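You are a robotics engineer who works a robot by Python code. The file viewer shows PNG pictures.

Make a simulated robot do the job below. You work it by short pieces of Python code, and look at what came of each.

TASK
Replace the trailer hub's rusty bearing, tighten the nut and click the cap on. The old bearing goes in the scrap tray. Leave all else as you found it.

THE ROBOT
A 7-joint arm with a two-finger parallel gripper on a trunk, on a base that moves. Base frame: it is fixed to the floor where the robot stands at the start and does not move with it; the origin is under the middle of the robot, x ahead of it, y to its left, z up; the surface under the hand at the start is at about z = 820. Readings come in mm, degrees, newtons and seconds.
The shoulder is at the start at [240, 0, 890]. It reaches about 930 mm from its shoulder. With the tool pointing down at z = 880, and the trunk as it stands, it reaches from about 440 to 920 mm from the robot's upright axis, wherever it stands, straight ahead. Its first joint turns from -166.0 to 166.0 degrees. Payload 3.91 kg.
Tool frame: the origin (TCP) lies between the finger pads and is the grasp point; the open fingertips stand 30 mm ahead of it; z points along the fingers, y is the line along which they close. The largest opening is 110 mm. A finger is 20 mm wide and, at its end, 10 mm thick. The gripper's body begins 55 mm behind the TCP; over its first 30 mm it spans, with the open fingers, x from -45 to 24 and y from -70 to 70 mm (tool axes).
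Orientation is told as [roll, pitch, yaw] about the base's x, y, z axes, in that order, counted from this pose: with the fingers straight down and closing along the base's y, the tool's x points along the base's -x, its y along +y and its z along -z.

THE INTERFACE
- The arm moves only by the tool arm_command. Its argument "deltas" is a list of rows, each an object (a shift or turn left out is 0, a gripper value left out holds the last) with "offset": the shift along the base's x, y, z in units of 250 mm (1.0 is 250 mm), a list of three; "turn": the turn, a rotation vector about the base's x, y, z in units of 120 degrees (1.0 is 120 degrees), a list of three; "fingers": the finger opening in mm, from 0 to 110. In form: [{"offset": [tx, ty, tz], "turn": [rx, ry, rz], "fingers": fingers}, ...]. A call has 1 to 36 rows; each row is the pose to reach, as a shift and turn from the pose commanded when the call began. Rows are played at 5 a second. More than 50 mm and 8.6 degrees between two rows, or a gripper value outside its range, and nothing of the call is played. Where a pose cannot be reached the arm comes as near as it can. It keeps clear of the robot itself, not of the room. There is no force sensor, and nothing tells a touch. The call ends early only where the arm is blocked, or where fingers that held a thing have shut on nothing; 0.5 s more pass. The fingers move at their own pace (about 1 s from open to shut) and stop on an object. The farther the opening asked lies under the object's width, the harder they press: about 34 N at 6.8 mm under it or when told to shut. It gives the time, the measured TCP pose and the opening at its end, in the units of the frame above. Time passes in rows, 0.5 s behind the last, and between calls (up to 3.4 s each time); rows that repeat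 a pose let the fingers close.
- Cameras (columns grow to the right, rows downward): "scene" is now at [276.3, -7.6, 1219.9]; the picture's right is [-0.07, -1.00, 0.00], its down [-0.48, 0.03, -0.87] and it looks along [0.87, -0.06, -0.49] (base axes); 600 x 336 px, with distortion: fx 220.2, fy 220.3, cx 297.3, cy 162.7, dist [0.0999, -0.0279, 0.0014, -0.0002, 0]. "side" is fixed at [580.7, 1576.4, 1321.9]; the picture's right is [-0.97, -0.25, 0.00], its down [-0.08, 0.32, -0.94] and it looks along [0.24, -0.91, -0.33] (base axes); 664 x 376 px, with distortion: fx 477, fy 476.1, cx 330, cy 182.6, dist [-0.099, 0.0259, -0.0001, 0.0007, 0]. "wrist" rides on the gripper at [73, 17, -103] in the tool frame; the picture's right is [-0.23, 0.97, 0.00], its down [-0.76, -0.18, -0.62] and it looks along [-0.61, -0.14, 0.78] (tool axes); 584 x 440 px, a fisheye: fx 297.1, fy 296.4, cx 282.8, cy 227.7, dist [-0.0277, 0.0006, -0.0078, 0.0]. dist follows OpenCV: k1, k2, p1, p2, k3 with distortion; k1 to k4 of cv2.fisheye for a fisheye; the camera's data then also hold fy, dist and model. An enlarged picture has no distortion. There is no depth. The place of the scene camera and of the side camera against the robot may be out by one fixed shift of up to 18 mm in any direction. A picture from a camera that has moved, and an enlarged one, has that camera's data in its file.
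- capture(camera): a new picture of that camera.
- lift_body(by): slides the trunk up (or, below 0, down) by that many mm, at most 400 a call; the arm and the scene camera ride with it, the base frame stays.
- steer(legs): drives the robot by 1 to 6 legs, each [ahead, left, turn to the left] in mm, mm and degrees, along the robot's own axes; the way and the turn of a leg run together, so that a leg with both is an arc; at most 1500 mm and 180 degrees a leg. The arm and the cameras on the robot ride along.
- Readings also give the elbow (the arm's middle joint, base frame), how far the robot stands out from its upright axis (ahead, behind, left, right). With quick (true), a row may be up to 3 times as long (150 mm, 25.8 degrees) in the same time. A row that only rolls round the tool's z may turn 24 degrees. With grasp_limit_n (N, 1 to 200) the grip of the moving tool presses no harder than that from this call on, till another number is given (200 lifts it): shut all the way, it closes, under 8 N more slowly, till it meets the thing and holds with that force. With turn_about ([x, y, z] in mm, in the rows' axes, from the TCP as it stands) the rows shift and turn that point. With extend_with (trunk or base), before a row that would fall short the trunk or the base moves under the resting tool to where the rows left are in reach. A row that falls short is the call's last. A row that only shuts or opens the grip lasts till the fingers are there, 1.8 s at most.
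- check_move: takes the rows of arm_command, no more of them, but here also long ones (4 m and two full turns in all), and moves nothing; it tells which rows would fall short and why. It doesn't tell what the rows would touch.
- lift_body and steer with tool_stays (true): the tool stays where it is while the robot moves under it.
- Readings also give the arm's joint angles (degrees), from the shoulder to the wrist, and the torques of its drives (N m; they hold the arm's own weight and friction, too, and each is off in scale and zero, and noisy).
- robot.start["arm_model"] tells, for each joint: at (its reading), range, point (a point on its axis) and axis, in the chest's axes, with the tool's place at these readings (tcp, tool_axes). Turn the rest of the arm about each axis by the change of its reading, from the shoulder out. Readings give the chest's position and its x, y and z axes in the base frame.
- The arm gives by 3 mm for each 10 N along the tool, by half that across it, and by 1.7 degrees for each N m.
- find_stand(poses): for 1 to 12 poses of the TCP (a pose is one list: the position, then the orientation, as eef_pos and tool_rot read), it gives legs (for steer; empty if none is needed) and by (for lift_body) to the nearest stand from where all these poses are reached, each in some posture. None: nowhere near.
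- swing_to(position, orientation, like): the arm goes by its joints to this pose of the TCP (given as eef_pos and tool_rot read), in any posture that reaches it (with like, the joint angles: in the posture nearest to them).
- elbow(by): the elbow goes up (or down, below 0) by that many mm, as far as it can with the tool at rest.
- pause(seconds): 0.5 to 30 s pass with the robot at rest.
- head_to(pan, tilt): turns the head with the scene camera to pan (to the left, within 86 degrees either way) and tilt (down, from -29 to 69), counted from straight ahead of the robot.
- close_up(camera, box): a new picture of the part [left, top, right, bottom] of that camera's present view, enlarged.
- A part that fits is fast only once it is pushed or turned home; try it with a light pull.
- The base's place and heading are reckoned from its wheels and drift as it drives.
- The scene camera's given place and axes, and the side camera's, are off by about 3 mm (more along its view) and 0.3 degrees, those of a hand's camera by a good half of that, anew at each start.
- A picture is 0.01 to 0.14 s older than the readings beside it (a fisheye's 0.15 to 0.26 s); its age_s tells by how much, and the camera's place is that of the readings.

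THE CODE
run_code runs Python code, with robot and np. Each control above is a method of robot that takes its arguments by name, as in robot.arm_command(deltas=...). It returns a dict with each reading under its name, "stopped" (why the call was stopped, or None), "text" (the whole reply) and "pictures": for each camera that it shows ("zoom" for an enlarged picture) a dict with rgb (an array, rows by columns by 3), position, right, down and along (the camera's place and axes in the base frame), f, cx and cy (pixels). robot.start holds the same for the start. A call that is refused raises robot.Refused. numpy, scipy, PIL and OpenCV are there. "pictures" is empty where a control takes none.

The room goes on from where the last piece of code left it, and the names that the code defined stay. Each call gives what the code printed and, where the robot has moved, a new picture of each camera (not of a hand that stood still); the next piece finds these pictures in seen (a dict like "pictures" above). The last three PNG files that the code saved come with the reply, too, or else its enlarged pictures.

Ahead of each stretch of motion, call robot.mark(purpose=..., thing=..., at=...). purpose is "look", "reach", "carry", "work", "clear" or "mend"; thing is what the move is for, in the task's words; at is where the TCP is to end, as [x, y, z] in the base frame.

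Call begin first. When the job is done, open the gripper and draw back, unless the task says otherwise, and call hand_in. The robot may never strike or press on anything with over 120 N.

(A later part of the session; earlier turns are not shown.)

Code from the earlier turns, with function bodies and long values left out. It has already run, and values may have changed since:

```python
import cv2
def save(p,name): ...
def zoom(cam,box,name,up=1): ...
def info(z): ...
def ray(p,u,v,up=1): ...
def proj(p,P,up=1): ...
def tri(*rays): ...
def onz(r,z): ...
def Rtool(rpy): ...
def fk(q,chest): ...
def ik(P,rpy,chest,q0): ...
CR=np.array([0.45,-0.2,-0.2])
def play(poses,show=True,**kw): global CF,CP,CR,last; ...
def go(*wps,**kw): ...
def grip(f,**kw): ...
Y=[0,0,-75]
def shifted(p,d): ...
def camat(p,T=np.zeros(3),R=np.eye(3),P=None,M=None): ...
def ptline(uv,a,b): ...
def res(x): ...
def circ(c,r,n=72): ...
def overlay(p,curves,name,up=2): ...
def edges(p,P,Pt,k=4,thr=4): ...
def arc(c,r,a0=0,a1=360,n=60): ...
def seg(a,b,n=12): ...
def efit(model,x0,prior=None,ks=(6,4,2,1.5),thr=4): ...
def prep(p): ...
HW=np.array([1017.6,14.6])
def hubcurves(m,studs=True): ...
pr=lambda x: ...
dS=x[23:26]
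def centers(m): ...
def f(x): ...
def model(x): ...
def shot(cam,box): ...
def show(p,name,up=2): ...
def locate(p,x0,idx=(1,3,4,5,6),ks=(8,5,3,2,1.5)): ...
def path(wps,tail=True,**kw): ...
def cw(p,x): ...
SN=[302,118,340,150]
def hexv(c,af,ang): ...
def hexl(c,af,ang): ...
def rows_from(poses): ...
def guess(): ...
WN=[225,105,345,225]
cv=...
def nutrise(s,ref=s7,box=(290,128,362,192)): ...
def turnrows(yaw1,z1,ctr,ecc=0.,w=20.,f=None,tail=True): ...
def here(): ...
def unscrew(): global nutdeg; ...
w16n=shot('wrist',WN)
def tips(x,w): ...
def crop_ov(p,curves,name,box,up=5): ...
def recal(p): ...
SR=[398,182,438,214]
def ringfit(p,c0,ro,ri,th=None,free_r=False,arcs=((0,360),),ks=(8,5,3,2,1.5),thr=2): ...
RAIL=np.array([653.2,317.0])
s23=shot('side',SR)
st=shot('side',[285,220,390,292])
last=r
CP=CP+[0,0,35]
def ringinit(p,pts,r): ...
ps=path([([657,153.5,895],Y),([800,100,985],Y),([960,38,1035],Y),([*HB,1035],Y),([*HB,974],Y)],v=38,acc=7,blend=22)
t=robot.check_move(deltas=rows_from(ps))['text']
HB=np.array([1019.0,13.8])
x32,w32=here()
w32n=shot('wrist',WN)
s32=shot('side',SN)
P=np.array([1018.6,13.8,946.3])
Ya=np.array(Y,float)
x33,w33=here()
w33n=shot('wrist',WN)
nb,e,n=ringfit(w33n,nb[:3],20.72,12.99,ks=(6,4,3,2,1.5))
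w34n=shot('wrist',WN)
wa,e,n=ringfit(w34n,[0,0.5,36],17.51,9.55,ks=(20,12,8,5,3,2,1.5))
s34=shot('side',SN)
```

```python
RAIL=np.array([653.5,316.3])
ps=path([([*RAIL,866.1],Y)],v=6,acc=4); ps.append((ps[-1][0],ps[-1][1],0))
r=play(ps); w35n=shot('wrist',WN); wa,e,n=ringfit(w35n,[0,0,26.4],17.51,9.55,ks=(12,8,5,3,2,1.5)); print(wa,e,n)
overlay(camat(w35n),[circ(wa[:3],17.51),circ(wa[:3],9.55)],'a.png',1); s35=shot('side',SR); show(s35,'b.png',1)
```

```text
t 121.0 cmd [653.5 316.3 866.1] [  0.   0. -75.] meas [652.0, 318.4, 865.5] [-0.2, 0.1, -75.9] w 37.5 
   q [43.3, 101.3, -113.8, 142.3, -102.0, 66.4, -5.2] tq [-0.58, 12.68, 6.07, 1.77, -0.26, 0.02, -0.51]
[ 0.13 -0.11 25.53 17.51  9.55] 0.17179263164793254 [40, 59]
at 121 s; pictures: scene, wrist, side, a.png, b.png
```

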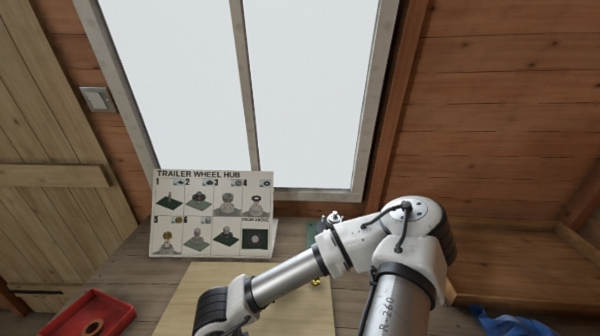

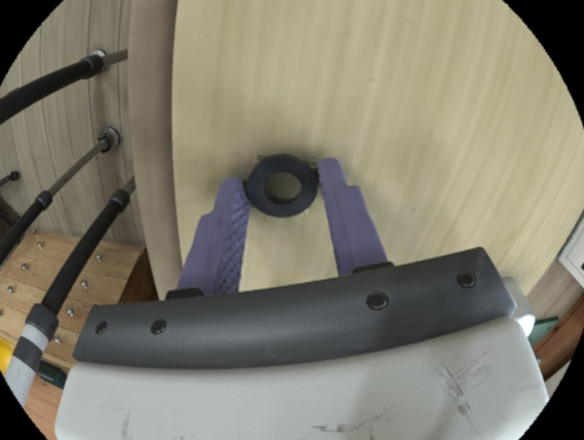

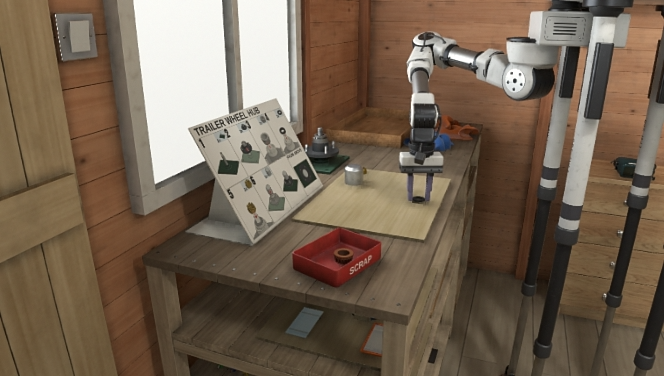

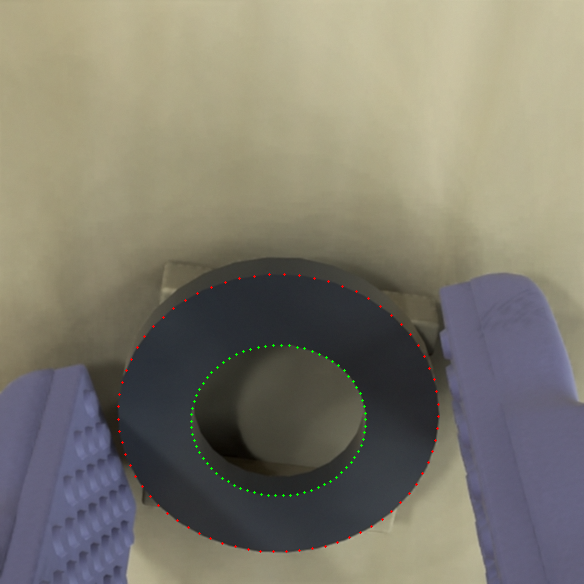

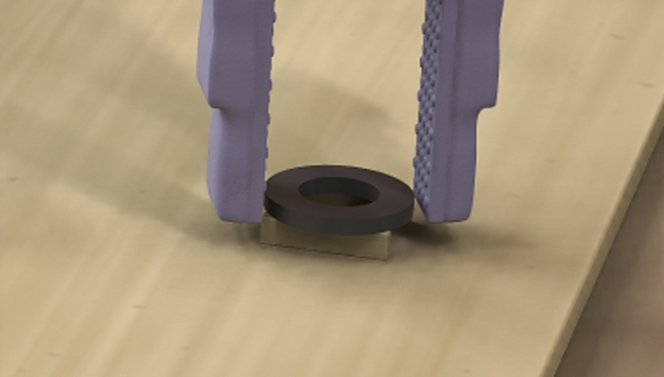

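```python
YW=np.array([0,0,-96.9])
robot.mark(purpose='mend',thing='washer',at=[*RAIL,867.2])
ps=[(CP.copy(),CR.copy(),46)]+path([([*RAIL,867.2],YW)],v=40,w=12,acc=20,f=46); ps.append((ps[-1][0],ps[-1][1],0))
r=play(ps); w35n=shot('wrist',WN); wa,e,n=ringfit(w35n,[0,0,26.4],17.51,9.55,ks=(12,8,5,3,2,1.5)); print(wa,e,n)
overlay(camat(w35n),[circ(wa[:3],17.51),circ(wa[:3],9.55)],'a.png',1); s35=shot('side',SR); show(s35,'b.png',1)
```

```text
t 123.6 cmd [653.5 316.3 867.2] [  0.    0.  -96.9] meas [651.7, 318.3, 867.6] [-0.2, -0.2, -97.2] w 32.7 
   q [43.9, 99.7, -112.6, 142.4, -102.0, 68.7, 15.7] tq [-0.38, 12.8, 6.01, 1.49, 0.02, -0.03, -0.04]
[-4.04 -0.08 32.23 17.51  9.55] 0.20577739775699308 [16, 26]
at 124 s; pictures: scene, wrist, side, a.png, b.png
```

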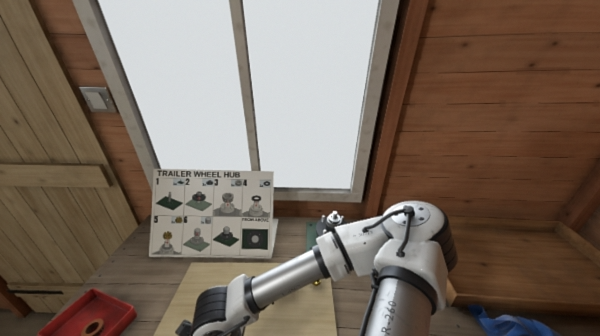

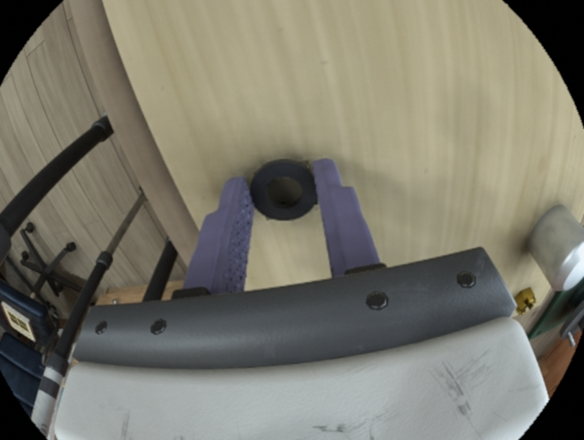

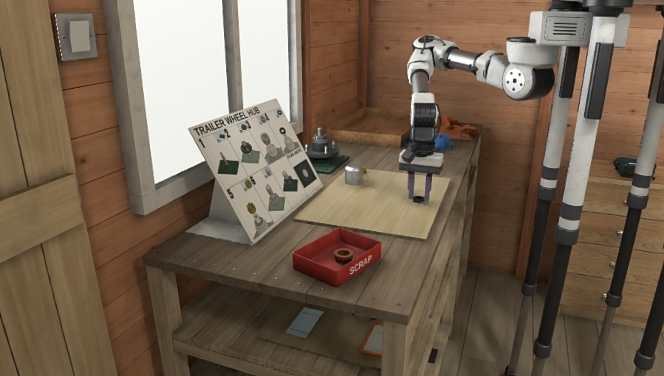

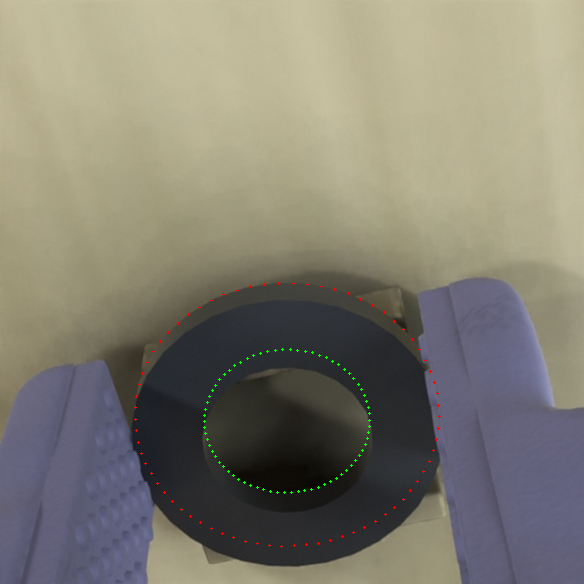

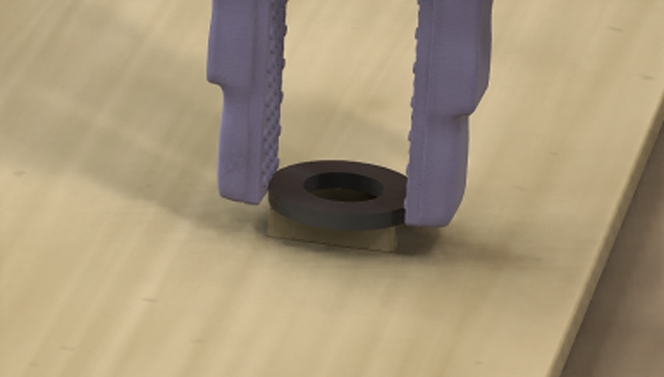

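```python
info(s23); info(s35)
def shiftof(a,b,box):
    A=a['rgb'][box[1]:box[3],box[0]:box[2]]; m=cv2.matchTemplate(b['rgb'],A,cv2.TM_CCOEFF_NORMED); _,mx,_,l=cv2.minMaxLoc(m); return l[0]-box[0],l[1]-box[1],round(mx,2)
s36=shot('side',SN); print(shiftof(s34,s36,(230,100,420,330)),shiftof(s34,s36,(30,30,160,220)))
st3=shot('side',[285,220,390,292]); print(shiftof(st,st3,(380,170,560,330)))
zb2=shot('side',[400,150,664,376]); show(zb2,'b.png')
c0=ringinit(w35n,[(264,860),(574,600),(574,1134),(840,720)],17.51); print(c0)
wa,e,n=ringfit(w35n,c0,17.51,9.55,ks=(5,3,2,1.5)); print(wa,e,n)
overlay(camat(w35n),[circ(wa[:3],17.51),circ(wa[:3],9.55)],'a.png',2); show(s36,'c.png',1)
print(last['text'])
```

```text
{'position': array([ 580.8, 1576.4, 1321.9]), 'right': array([-0.97, -0.25,  0.  ]), 'down': array([-0.08,  0.32, -0.94]), 'along': array([ 0.24, -0.91, -0.33]), 'f': 5576.5, 'cx': -700.7, 'cy': 7.2, 'age_s': 0.092, '_g': [array([[180.43, 179.65, 179.32, ..., 190.18, 191.6 , 191.99],
       [180.06, 179.58, 179.02, ..., 190.67, 191.77, 192.15],
       [179.77, 179.04, 178.34, ..., 191.18, 192.07, 192.49],
       ...,
       [203.49, 203.54, 203.96, ..., 143.01, 143.61, 143.27],
       [203.01, 203.73, 204.23, ..., 143.18, 143.48, 143.95],
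       [202.03, 203.49, 204.08, ..., 143.09, 143.3 , 143.93]], shape=(377, 664)), array([[162.06, 162.32, 162.48, ..., 171.85, 173.71, 174.58],
       [162.3 , 162.54, 162.67, ..., 172.06, 173.6 , 174.15],
       [162.8 , 162.37, 162.28, ..., 172.64, 173.68, 174.01],
       ...,
       [183.11, 183.56, 184.34, ..., 122.63, 122.78, 122.27],
       [183.79, 184.4 , 184.73, ..., 123.08, 123.02, 123.08],
       [183.61, 184.6 , 184.8 , ..., 122.92, 122.64, 122.99]], shape=(377, 664)), array([[124.12, 124.46, 124.74, ..., 134.06, 135.56, 135.99],
       [124.64, 125.04, 124.97, ..., 134.4 , 135.66, 136.15],
       [125.64, 125.16, 124.54, ..., 135.34, 136.14, 136.66],
       ...,
       [142.66, 142.43, 142.53, ...,  99.56,  99.04,  97.91],
       [142.83, 143.02, 143.17, ..., 100.39, 100.04,  99.75],
       [142.57, 143.31, 143.26, ..., 100.19, 100.12, 100.14]], shape=(377, 664))]} (377, 664, 3)
{'position': array([ 580.8, 1576.4, 1321.9]), 'right': array([-0.97, -0.25,  0.  ]), 'down': array([-0.08,  0.32, -0.94]), 'along': array([ 0.24, -0.91, -0.33]), 'f': 5576.5, 'cx': -700.7, 'cy': 7.2, 'age_s': 0.067, '_g': [array([[173.66, 175.11, 176.67, ..., 193.17, 193.54, 193.35],
       [174.52, 175.63, 176.94, ..., 193.84, 193.69, 193.89],
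       [175.97, 176.57, 177.02, ..., 194.72, 194.52, 194.82],
       ...,
       [198.58, 199.16, 200.27, ..., 140.39, 139.82, 139.65],
       [199.07, 199.47, 200.42, ..., 141.84, 141.35, 141.15],
       [199.77, 199.88, 200.3 , ..., 141.94, 141.41, 141.21]], shape=(377, 664)), array([[156.65, 157.9 , 159.1 , ..., 176.43, 175.88, 175.37],
       [157.46, 158.3 , 159.32, ..., 176.29, 175.78, 175.89],
       [158.79, 158.92, 159.3 , ..., 176.68, 176.39, 176.77],
       ...,
       [179.18, 179.37, 180.46, ..., 120.18, 119.77, 119.64],
       [179.46, 179.52, 180.67, ..., 121.22, 120.74, 120.42],
       [179.19, 179.48, 180.78, ..., 121.55, 121.02, 120.39]], shape=(377, 664)), array([[121.42, 122.31, 123.67, ..., 138.17, 138.54, 138.35],
       [121.9 , 122.58, 123.72, ..., 138.78, 138.68, 138.88],
       [122.18, 122.78, 123.23, ..., 139.45, 139.34, 139.61],
       ...,
       [139.23, 139.49, 140.45, ...,  97.33,  97.1 ,  97.31],
       [139.24, 139.52, 140.31, ...,  98.51,  98.35,  98.32],
       [139.78, 139.88, 140.25, ...,  98.12,  98.23,  98.21]], shape=(377, 664))]} (377, 664, 3)
(0, 0, 1.0) (0, 0, 1.0)
(0, 0, 0.9)
[-3.66  0.17 27.31]
[-3.96 -0.04 27.93 17.51  9.55] 0.17285326807424092 [35, 56]
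clock: 123.6
eef_pos: [651.7, 318.3, 867.6]
tool_rot: [-0.2, -0.2, -97.2]
width: 32.7
joint angles: [43.9, 99.7, -112.6, 142.4, -102.0, 68.7, 15.7]
joint torques: [-0.38, 12.8, 6.01, 1.49, 0.02, -0.03, -0.04]
elbow: [669.5, -14.1, 1210.0]
joints allow a turn about the tool's z of: [160.0, -190.0]
trunk travel left (down, up): [-678.0, 4.0]
robot x, y, heading: [148.3, 210.5, -0.2]
stands out: [588.0, 340.0, 340.0, 340.0]
chest position: [288.0, 210.2, 1163.0]
chest axes: [[1.0, -0.0043, 0.0], [0.0043, 1.0, 0.0], [0.0, 0.0, 1.0]]
head pan, tilt: [-4.1, 29.0]
at 124 s; pictures: b.png, a.png, c.png
```

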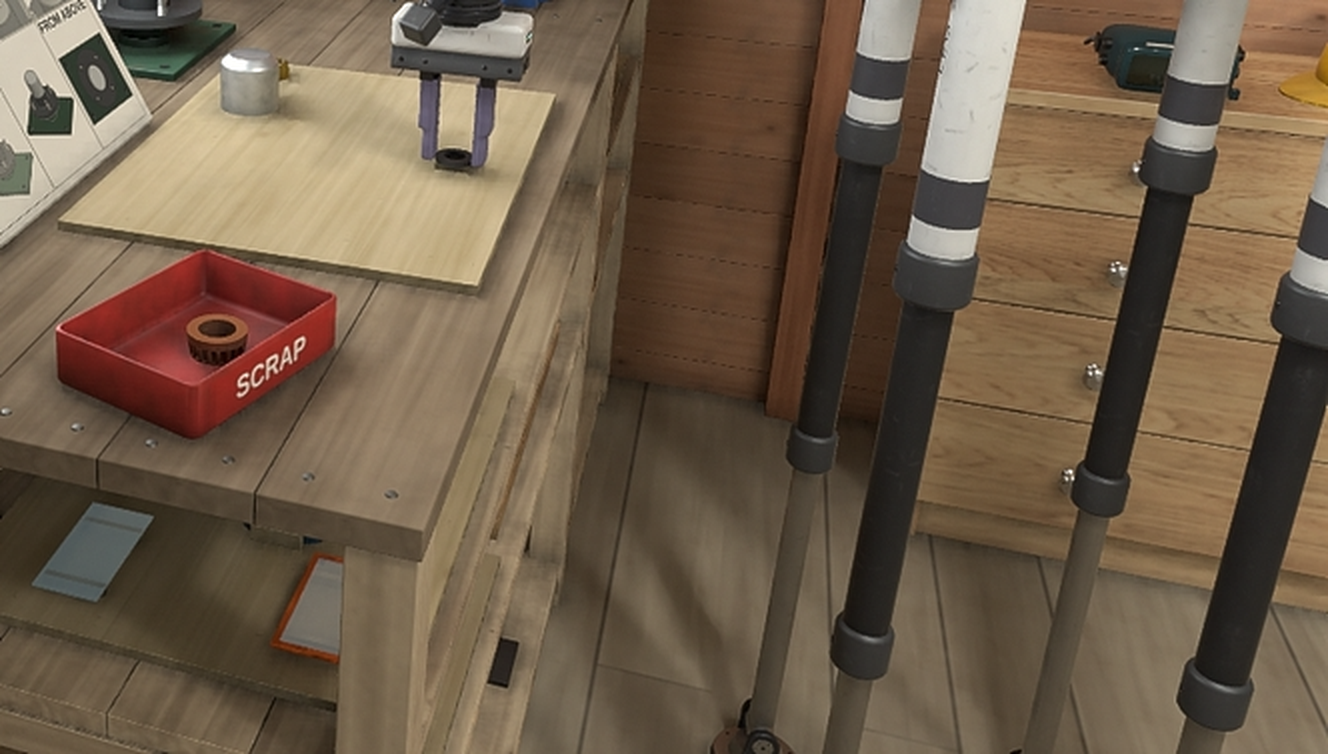

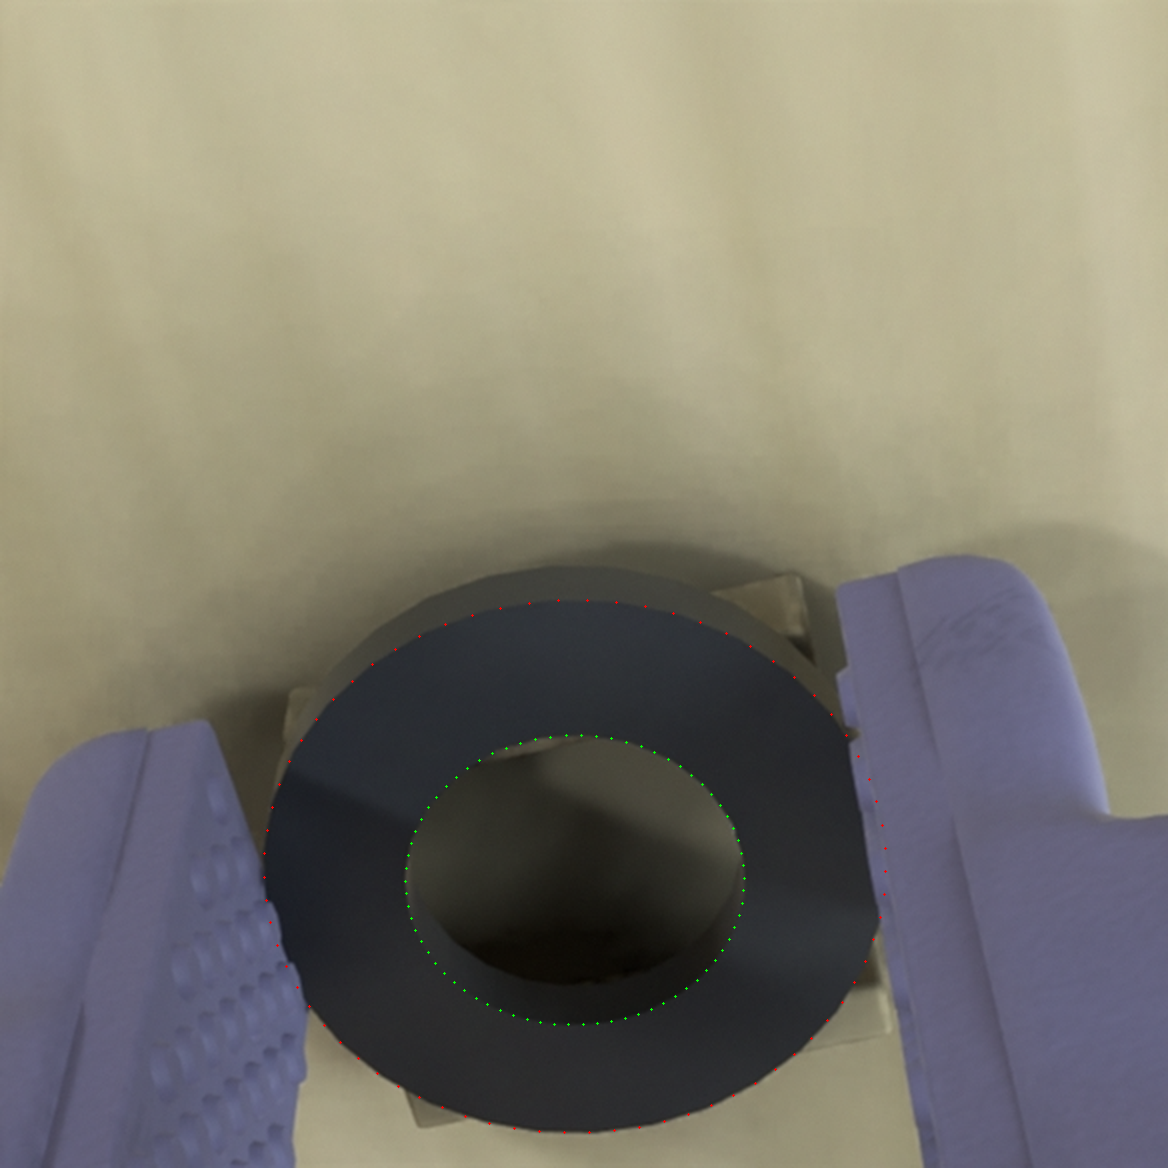

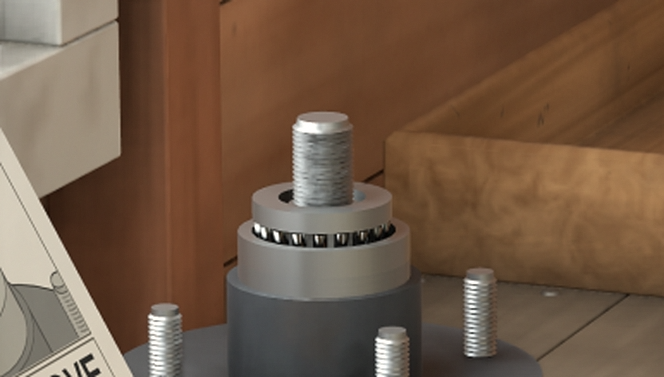

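```python
RAIL=np.array([653.0,312.4])
robot.mark(purpose='mend',thing='washer',at=[*RAIL,865.8])
r=grip(44)
w36n=shot('wrist',WN); wa,e,n=ringfit(w36n,wa[:3],17.51,9.55,ks=(8,5,3,2,1.5)); print(wa,e,n)
d=Rtool(YW)@wa[:3]; RAIL=CP[:2]+d[:2]; zt=CP[2]-(wa[2]-26.1); print(RAIL,zt)
if min(n)>30:
    ps=path([([*RAIL,zt],YW)],v=5,acc=4); ps.append((ps[-1][0],ps[-1][1],0))
    r=play(ps); w37n=shot('wrist',WN); wa,e,n=ringfit(w37n,[0,0,26.1],17.51,9.55,ks=(12,8,5,3,2,1.5)); print(wa,e,n)
    overlay(camat(w37n),[circ(wa[:3],17.51),circ(wa[:3],9.55)],'a.png',1); s37=shot('side',SR); show(s37,'b.png',1)
```

```text
t 124.4 cmd [653.5 316.3 867.2] [  0.    0.  -96.9] meas [651.8, 318.3, 867.5] [-0.2, -0.2, -97.2] w 43.9 
   q [43.9, 99.7, -112.6, 142.4, -102.0, 68.7, 15.7] tq [-0.49, 13.51, 5.83, 1.6, 0.08, -0.07, -0.02]
[-3.95 -0.03 27.91 17.51  9.55] 0.18034854085929033 [39, 57]
[653.   312.38] 865.387651136861
t 126.3 cmd [653.   312.38 865.39] [  0.    0.  -96.9] meas [650.6, 314.3, 865.7] [-0.2, -0.2, -97.2] w 33.0 
   q [44.6, 99.7, -112.9, 142.6, -102.4, 68.5, 15.3] tq [-0.25, 13.16, 5.9, 1.72, 0.05, -0.06, -0.01]
[-0.44 -0.04 26.73 17.51  9.55] 0.1962082313995941 [35, 55]
at 126 s; pictures: scene, wrist, side, a.png, b.png
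```

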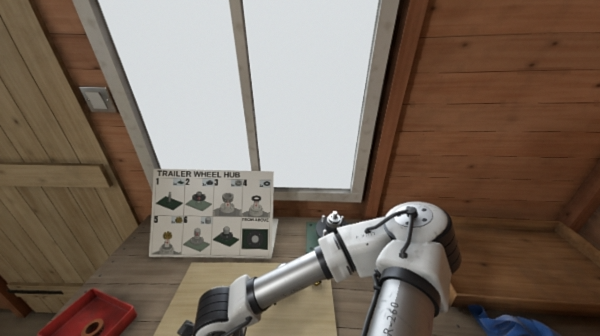

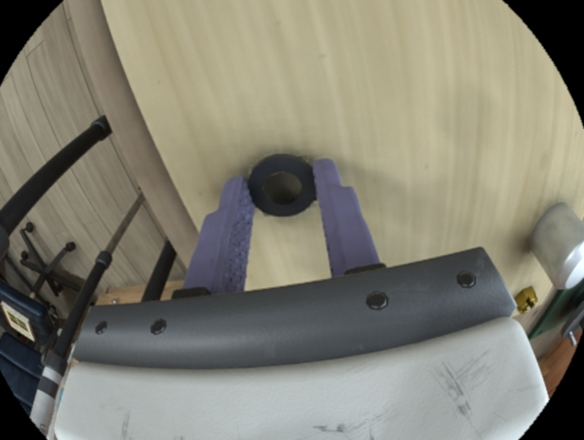

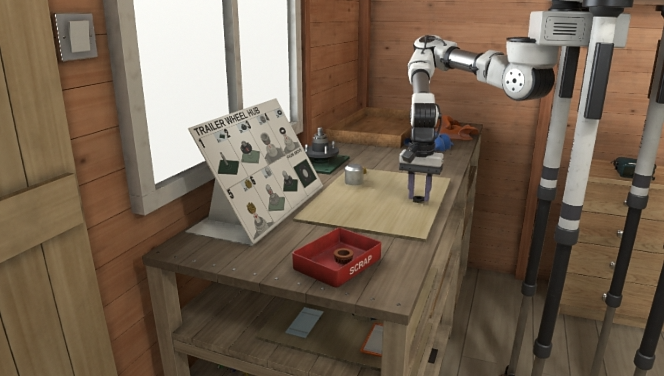

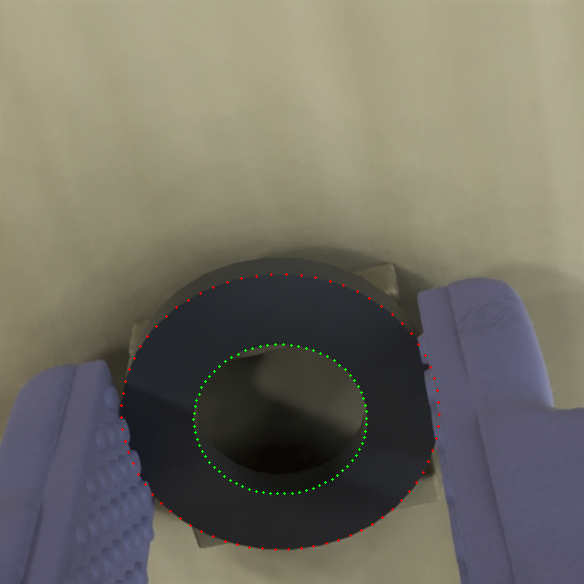

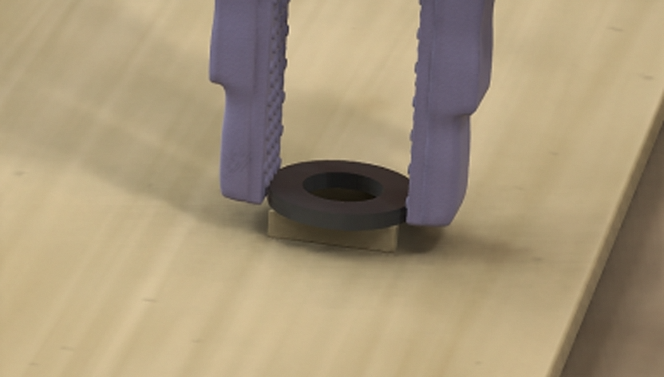

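```python
def soft(ps,dzs=(1.0,0.3,0.0)):
    p,o,f=ps[-1]; return ps[:-1]+[(p+[0,0,d-dzs[0]],o,f) for d in dzs]
HB=np.array([1018.7,14.0])
robot.mark(purpose='carry',thing='washer',at=[*HB,956.5])
ps=soft(path([([*RAIL,925],[0,0,-94]),([840,160,1010],[0,0,-82]),([*HB,1030],Y),([*HB,985],Y)],v=38,acc=8,blend=25))
r=play(ps)
x38,w38=here(); w38n=shot('wrist',WN); wa,e,n=ringfit(w38n,wa[:3],17.51,9.55,ks=(5,3,2,1.5)); print(wa,e,n, x38[:3]+Rtool(x38[3:])@wa[:3])
overlay(cw(w38n,x38),cv[3:],'a.png'); s38=shot('side',SN); show(s38,'b.png')
```

```text
t 131.2 cmd [1018.7   14.   984. ] [  0.   0. -75.] meas [1016.6, 17.3, 984.5] [-0.1, 0.2, -75.2] w 33.0 
   q [46.5, 97.7, -99.0, 60.0, -78.7, 86.3, -92.5] tq [0.23, 24.92, 6.99, -2.06, 0.05, -0.09, 0.02]
   vis [1018.8    15.11  983.85   -0.1     0.08  -75.38] 0.1 [22, 24, 9, 24, 89, 16, 17, 12, 11]
[-0.38 -0.01 26.6  17.51  9.55] 0.1754451063585707 [33, 47] [1018.83   14.76  957.25]
at 131 s; pictures: scene, wrist, side, a.png, b.png
```

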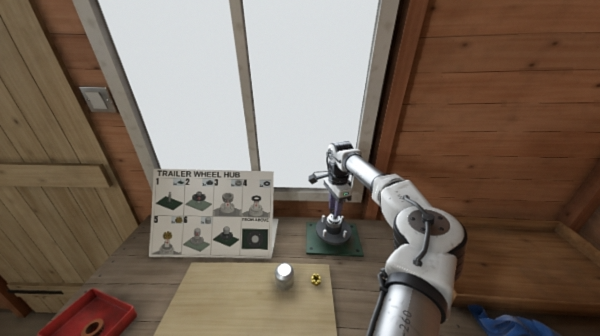

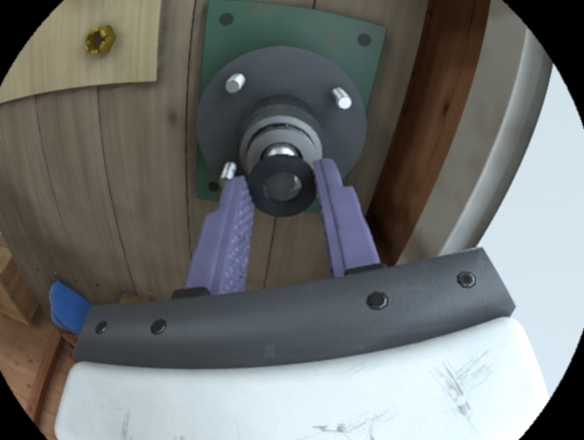

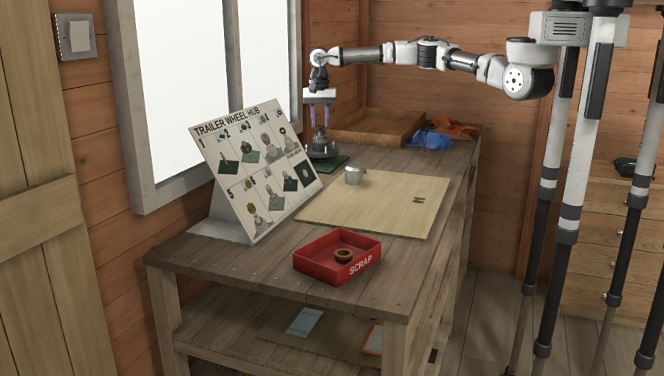

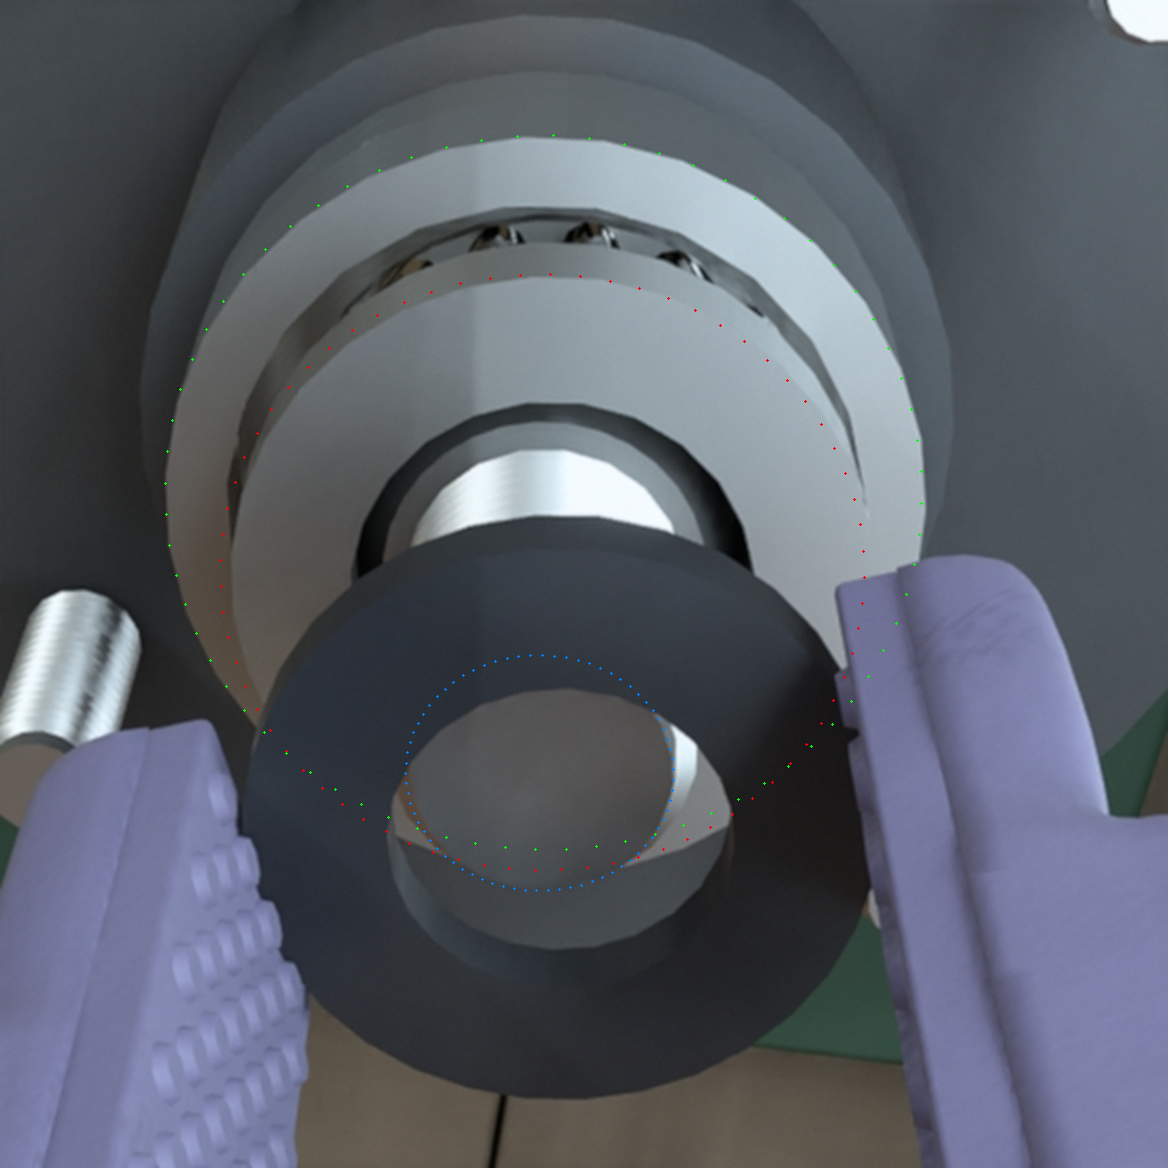

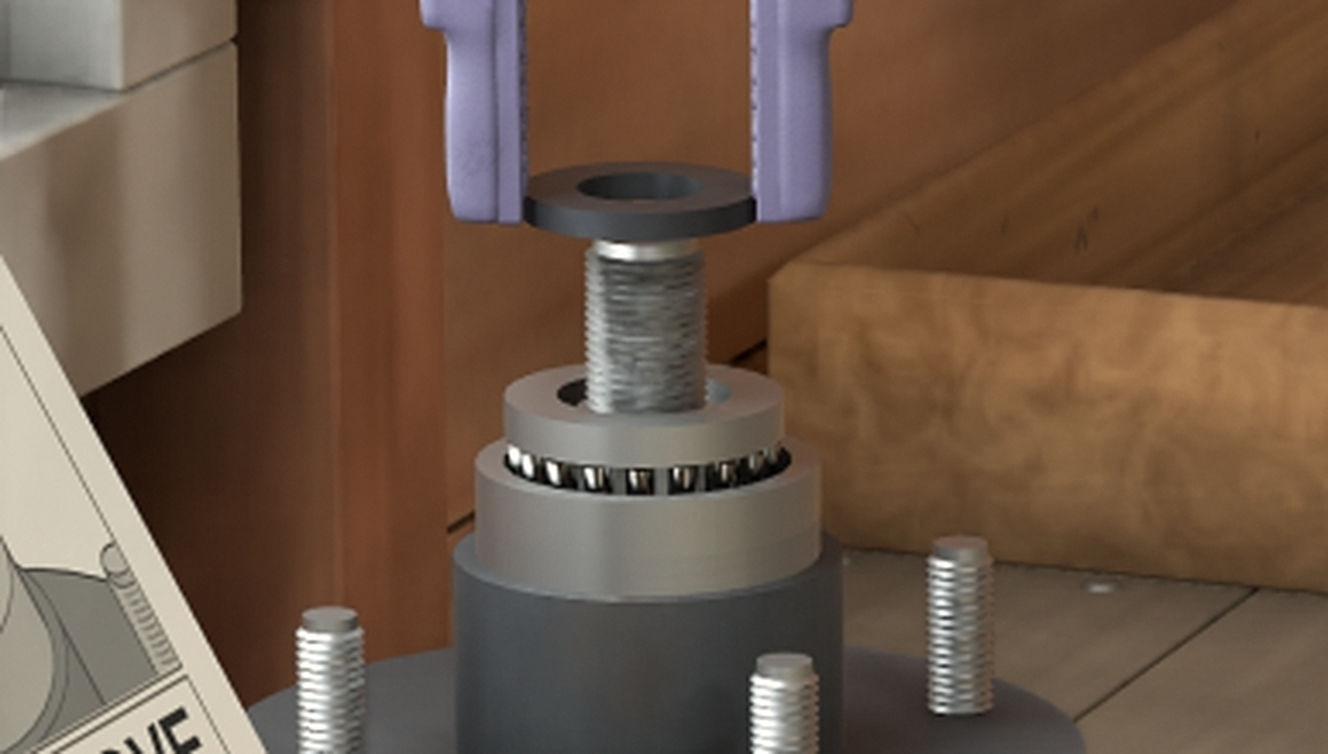

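```python
HB=np.array([1017.9,13.8])
r=go(([*HB,982],Y),([*HB,973],Y),v=3,acc=3,blend=1)
x39,w39=here(); w39n=shot('wrist',WN); wb,e,n=ringfit(w39n,wa[:3],17.51,9.55,ks=(5,3,2,1.5)); print(wb,e,n, x39[:3]+Rtool(x39[3:])@wb[:3])
if x39[2]<974.6 and abs(wb[2]-wa[2])<0.7 and last['joint torques'][1]>22.5:
    r=go(([*HB,955.2],Y),v=6,acc=3)
    x39,w39=here(); w39n=shot('wrist',WN); wb,e,n=ringfit(w39n,wa[:3],17.51,9.55,ks=(5,3,2,1.5)); print(wb,e,n, x39[:3]+Rtool(x39[3:])@wb[:3])
overlay(cw(w39n,x39),cv[2:],'a.png',1); s39=shot('side',SN); show(s39,'b.png')
```

```text
t 132.6 cmd [1017.9   13.8  973. ] [  0.   0. -75.] meas [1016.3, 16.6, 974.2] [0.2, 0.3, -75.3] w 33.0 
   q [47.0, 96.9, -99.3, 60.8, -79.2, 85.2, -92.2] tq [0.52, 22.72, 6.09, -1.27, 0.17, 0.84, 0.02]
   vis [1016.6    14.95  973.99    0.13    0.07  -75.33] 0.1 [23, 24, 8, 24, 87, 18, 16, 8, 7]
[-0.44 -0.02 26.72 17.51  9.55] 0.16529972630664166 [29, 49] [1016.74   14.57  947.27]
t 133.9 cmd [1017.9   13.8  955.2] [  0.   0. -75.] meas [1016.1, 15.9, 956.1] [0.1, 0.3, -75.3] w 33.0 
   q [46.9, 95.6, -100.1, 60.6, -79.9, 84.0, -92.3] tq [1.11, 23.18, 6.3, -2.36, 0.0, 0.73, -0.02]
   vis [1016.76   14.55  956.41    0.07    0.12  -75.36] 0.12 [21, 24, 9, 24, 92, 19, 17, 8, 8]
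[-0.42 -0.03 26.67 17.51  9.55] 0.22788775849363926 [26, 30] [1016.86   14.19  929.74]
at 134 s; pictures: scene, wrist, side, a.png, b.png
```

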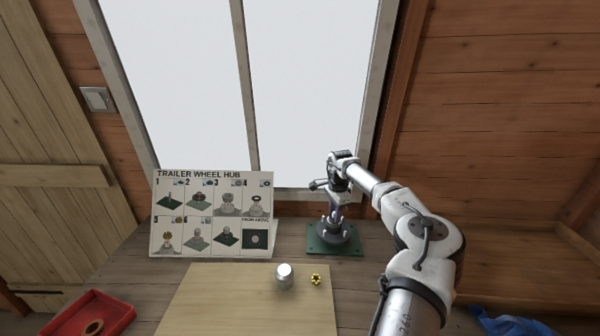

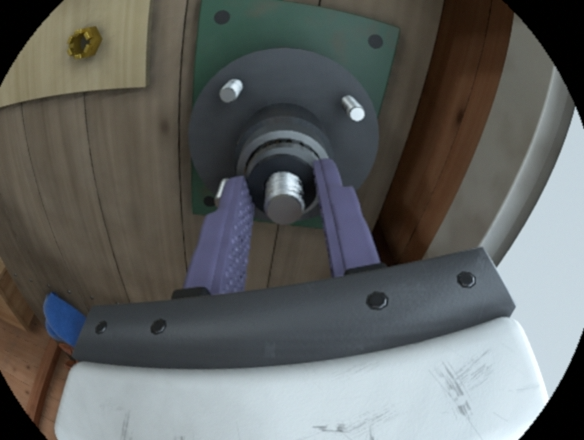

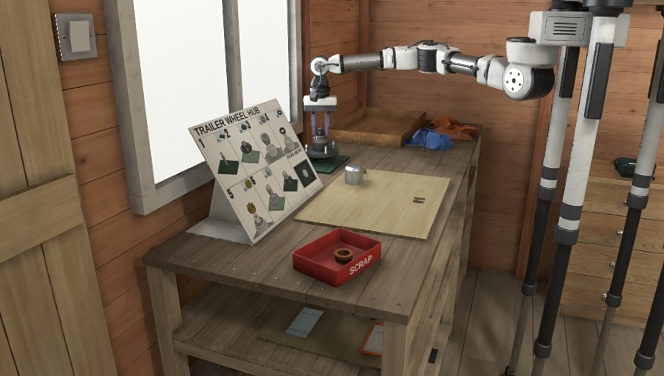

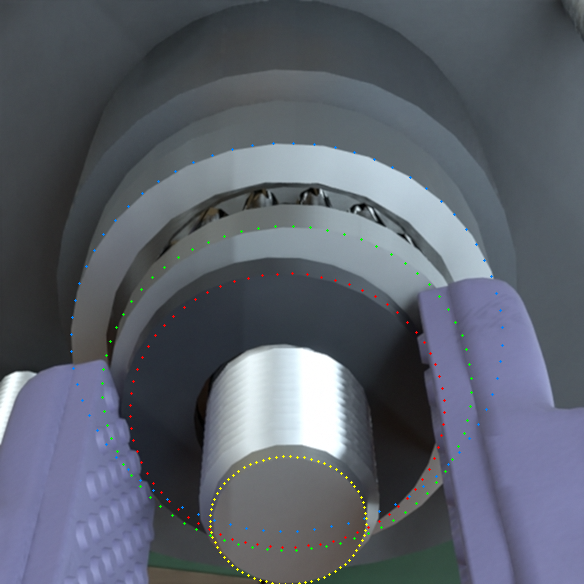

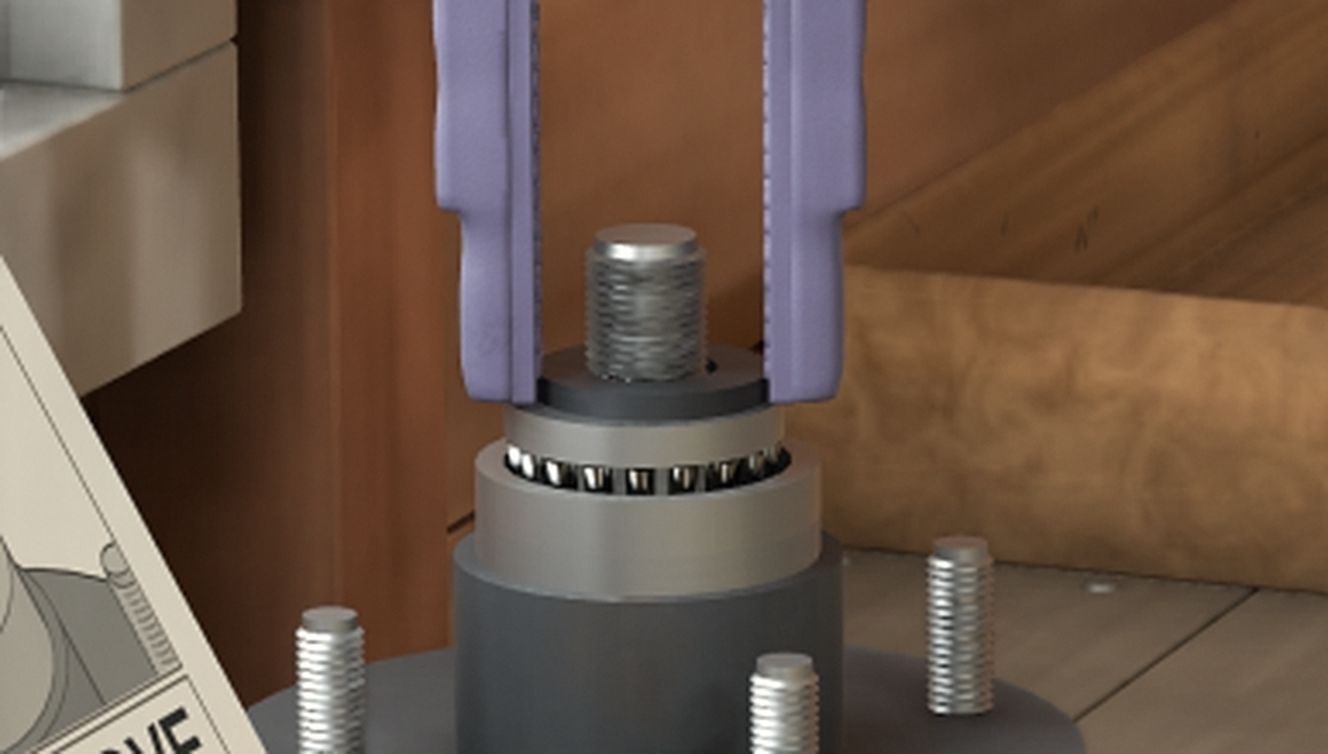

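```python
robot.mark(purpose='clear',thing='washer',at=[1018.6,14.2,1000])
P=np.array([1018.8,14.3,955.6])
r=play([(P,Ya,None),(P,Ya,44)])
x40,w40=here(); s40=shot('side',SN); show(s40,'b.png',1)
wn=shot('wrist',[55,12,115,72]); 
overlay(cw(wn,x40),[hexl([850,106.5,828],27,23.1),hexl([850,106.5,839.6],27,23.1)],'a.png')
```

```text
t 134.9 cmd [1018.8   14.3  955.6] [  0.   0. -75.] meas [1016.0, 15.8, 956.0] [0.1, 0.3, -75.3] w 43.9 
   q [46.9, 95.6, -100.1, 60.6, -79.9, 84.0, -92.3] tq [-0.23, 24.03, 6.96, -2.2, 0.07, -0.05, -0.01]
   vis [1016.49   14.16  956.23    0.04    0.07  -75.4 ] 0.13 [10, 24, 19, 24, 89, 17, 17, 2, 13]
at 135 s; pictures: scene, wrist, side, b.png, a.png
```

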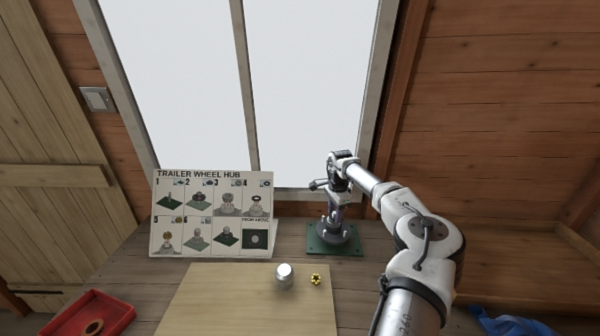

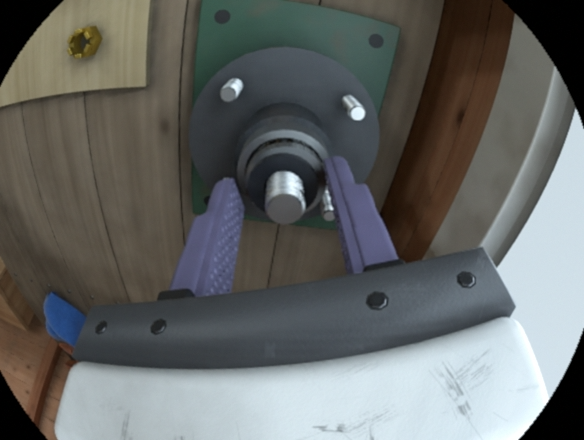

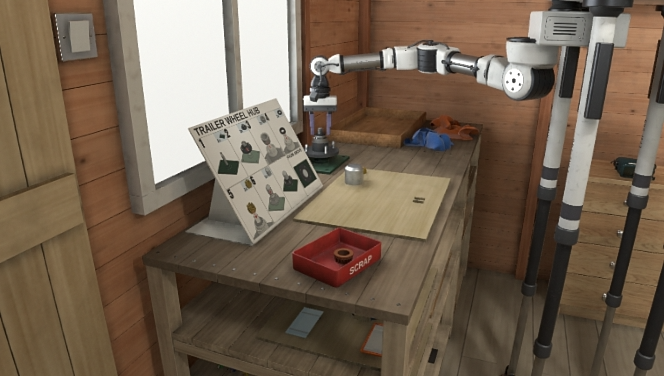

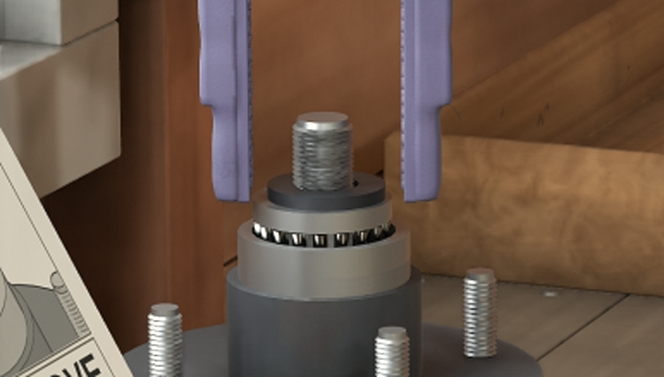

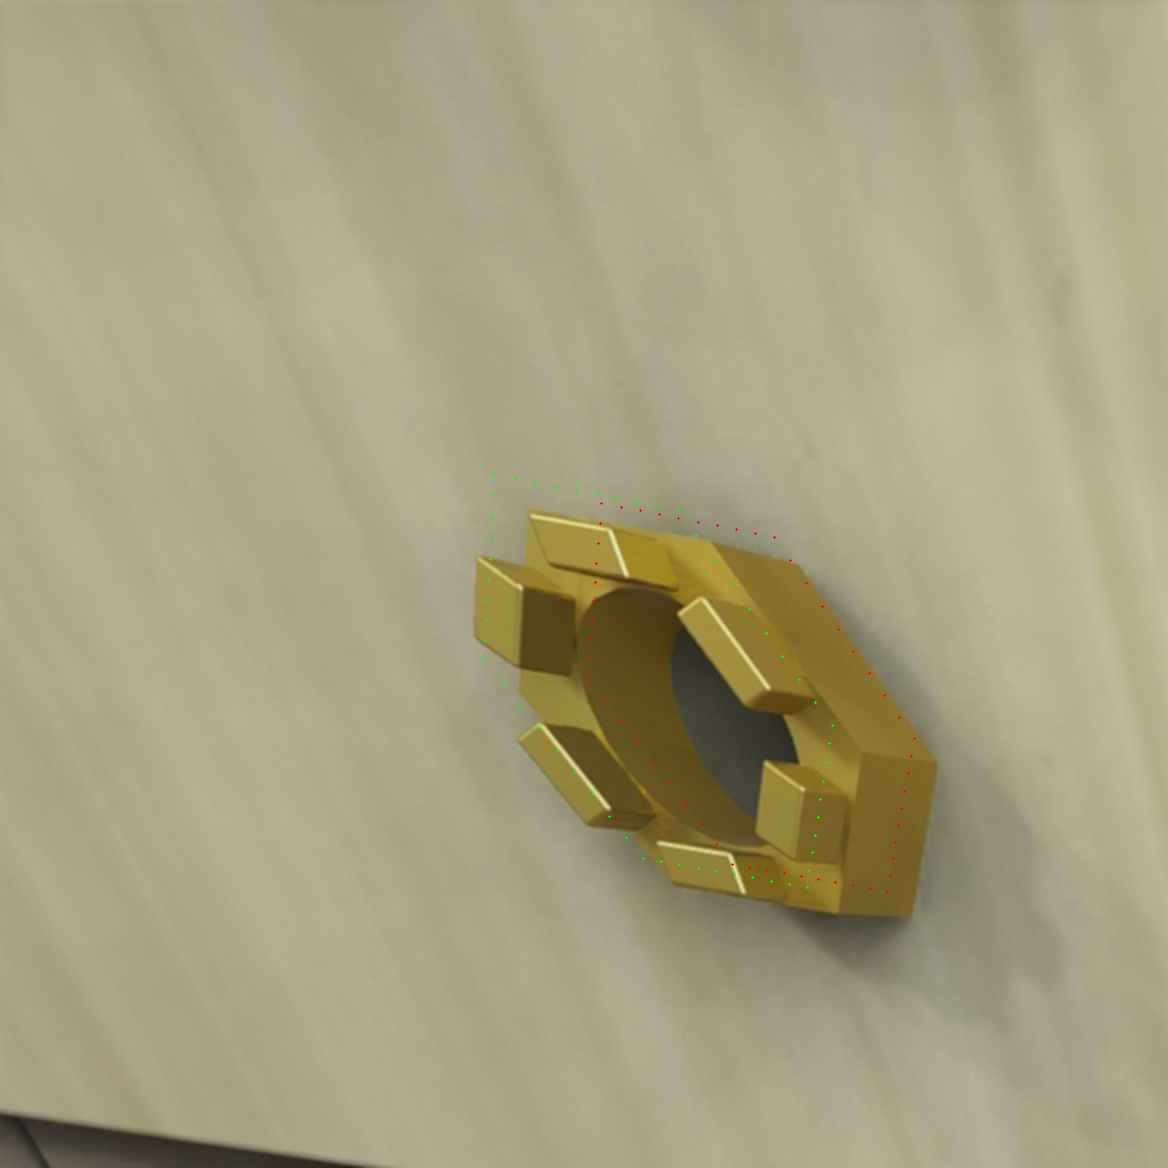

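```python
A=cw(wn,x40); V=np.array([onz(ray(A,u,v,2),828) for u,v in [(798,565),(937,762),(911,916)]]); ctr=V[0]+V[2]-V[1]; ang=np.degrees(np.arctan2(*(V[0]-V[2])[1::-1])); print(V,ctr,ang)
def nutfit(p,x0,ks=(12,8,5,3,2,1.5),h=10.6,free_h=False):
    A=camat(p)
    def model(x):
        b=hexv(x[:3],27,x[3]); t=hexv(x[:3]-[0,0,x[4]],27,x[3]); o=[]
        i=int(np.argmax(hexv([0,0,0],27,x0[3])@[1,0.1,0])); m,n_=(i-1)%6,(i+1)%6
        for a_,b_ in [(b[i],b[n_]),(b[i],b[m]),(b[i],t[i]),(b[m],t[m])]: o.append((A,seg(a_,b_)))
        for k in range(6):
            for j in (-1,1): o.append((A,seg(t[k],t[k]+0.22*(t[(k+j)%6]-t[k]),4)))
        o.append((A,arc(x[:3]-[0,0,x[4]],x[5],n=40)))
        return o
    return efit(model,np.r_[x0[:4],h,9.5],(None if free_h else lambda x:np.r_[(x[4]-h)*30]),ks=ks,thr=3)
nf,e,n=nutfit(w16n,[-0.3,0,30.3,30],free_h=True); print(nf,e,n)
NH=nf[4]
NUT=ctr[:2]+[0.8,0]; YN=np.array([0,0,-6.3])
robot.mark(purpose='reach',thing='nut',at=[*NUT,860])
ps=soft(path([([1018.6,14.3,1008],[0,0,-70]),([925,68,990],[0,0,-35]),([*NUT,925],YN),([*NUT,882],YN)],v=36,acc=9,blend=25,w=8))
r=play(ps)
w41n=shot('wrist',WN); show(w41n,'a.png')
```

```text
[[860.63 117.06 828.  ]
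 [866.95 102.83 828.  ]
 [857.66  90.14 828.  ]] [851.34 104.37 828.  ] 83.7027594685603
[-0.11  0.06 29.22 29.54 10.93  9.22] 0.09119462699720293 [12, 12, 12, 12, 4, 4, 4, 4, 2, 4, 4, 1, 4, 4, 4, 4, 29]
t 138.6 cmd [852.14 104.37 881.  ] [ 0.   0.  -6.3] meas [851.1, 106.0, 880.4] [-0.2, -0.2, -6.6] w 43.9 
   q [65.3, 93.0, -103.7, 108.2, -91.5, 76.1, -131.0] tq [0.11, 17.15, 8.11, -0.03, 0.08, -0.06, -0.02]
at 139 s; pictures: scene, wrist, side, a.png
```

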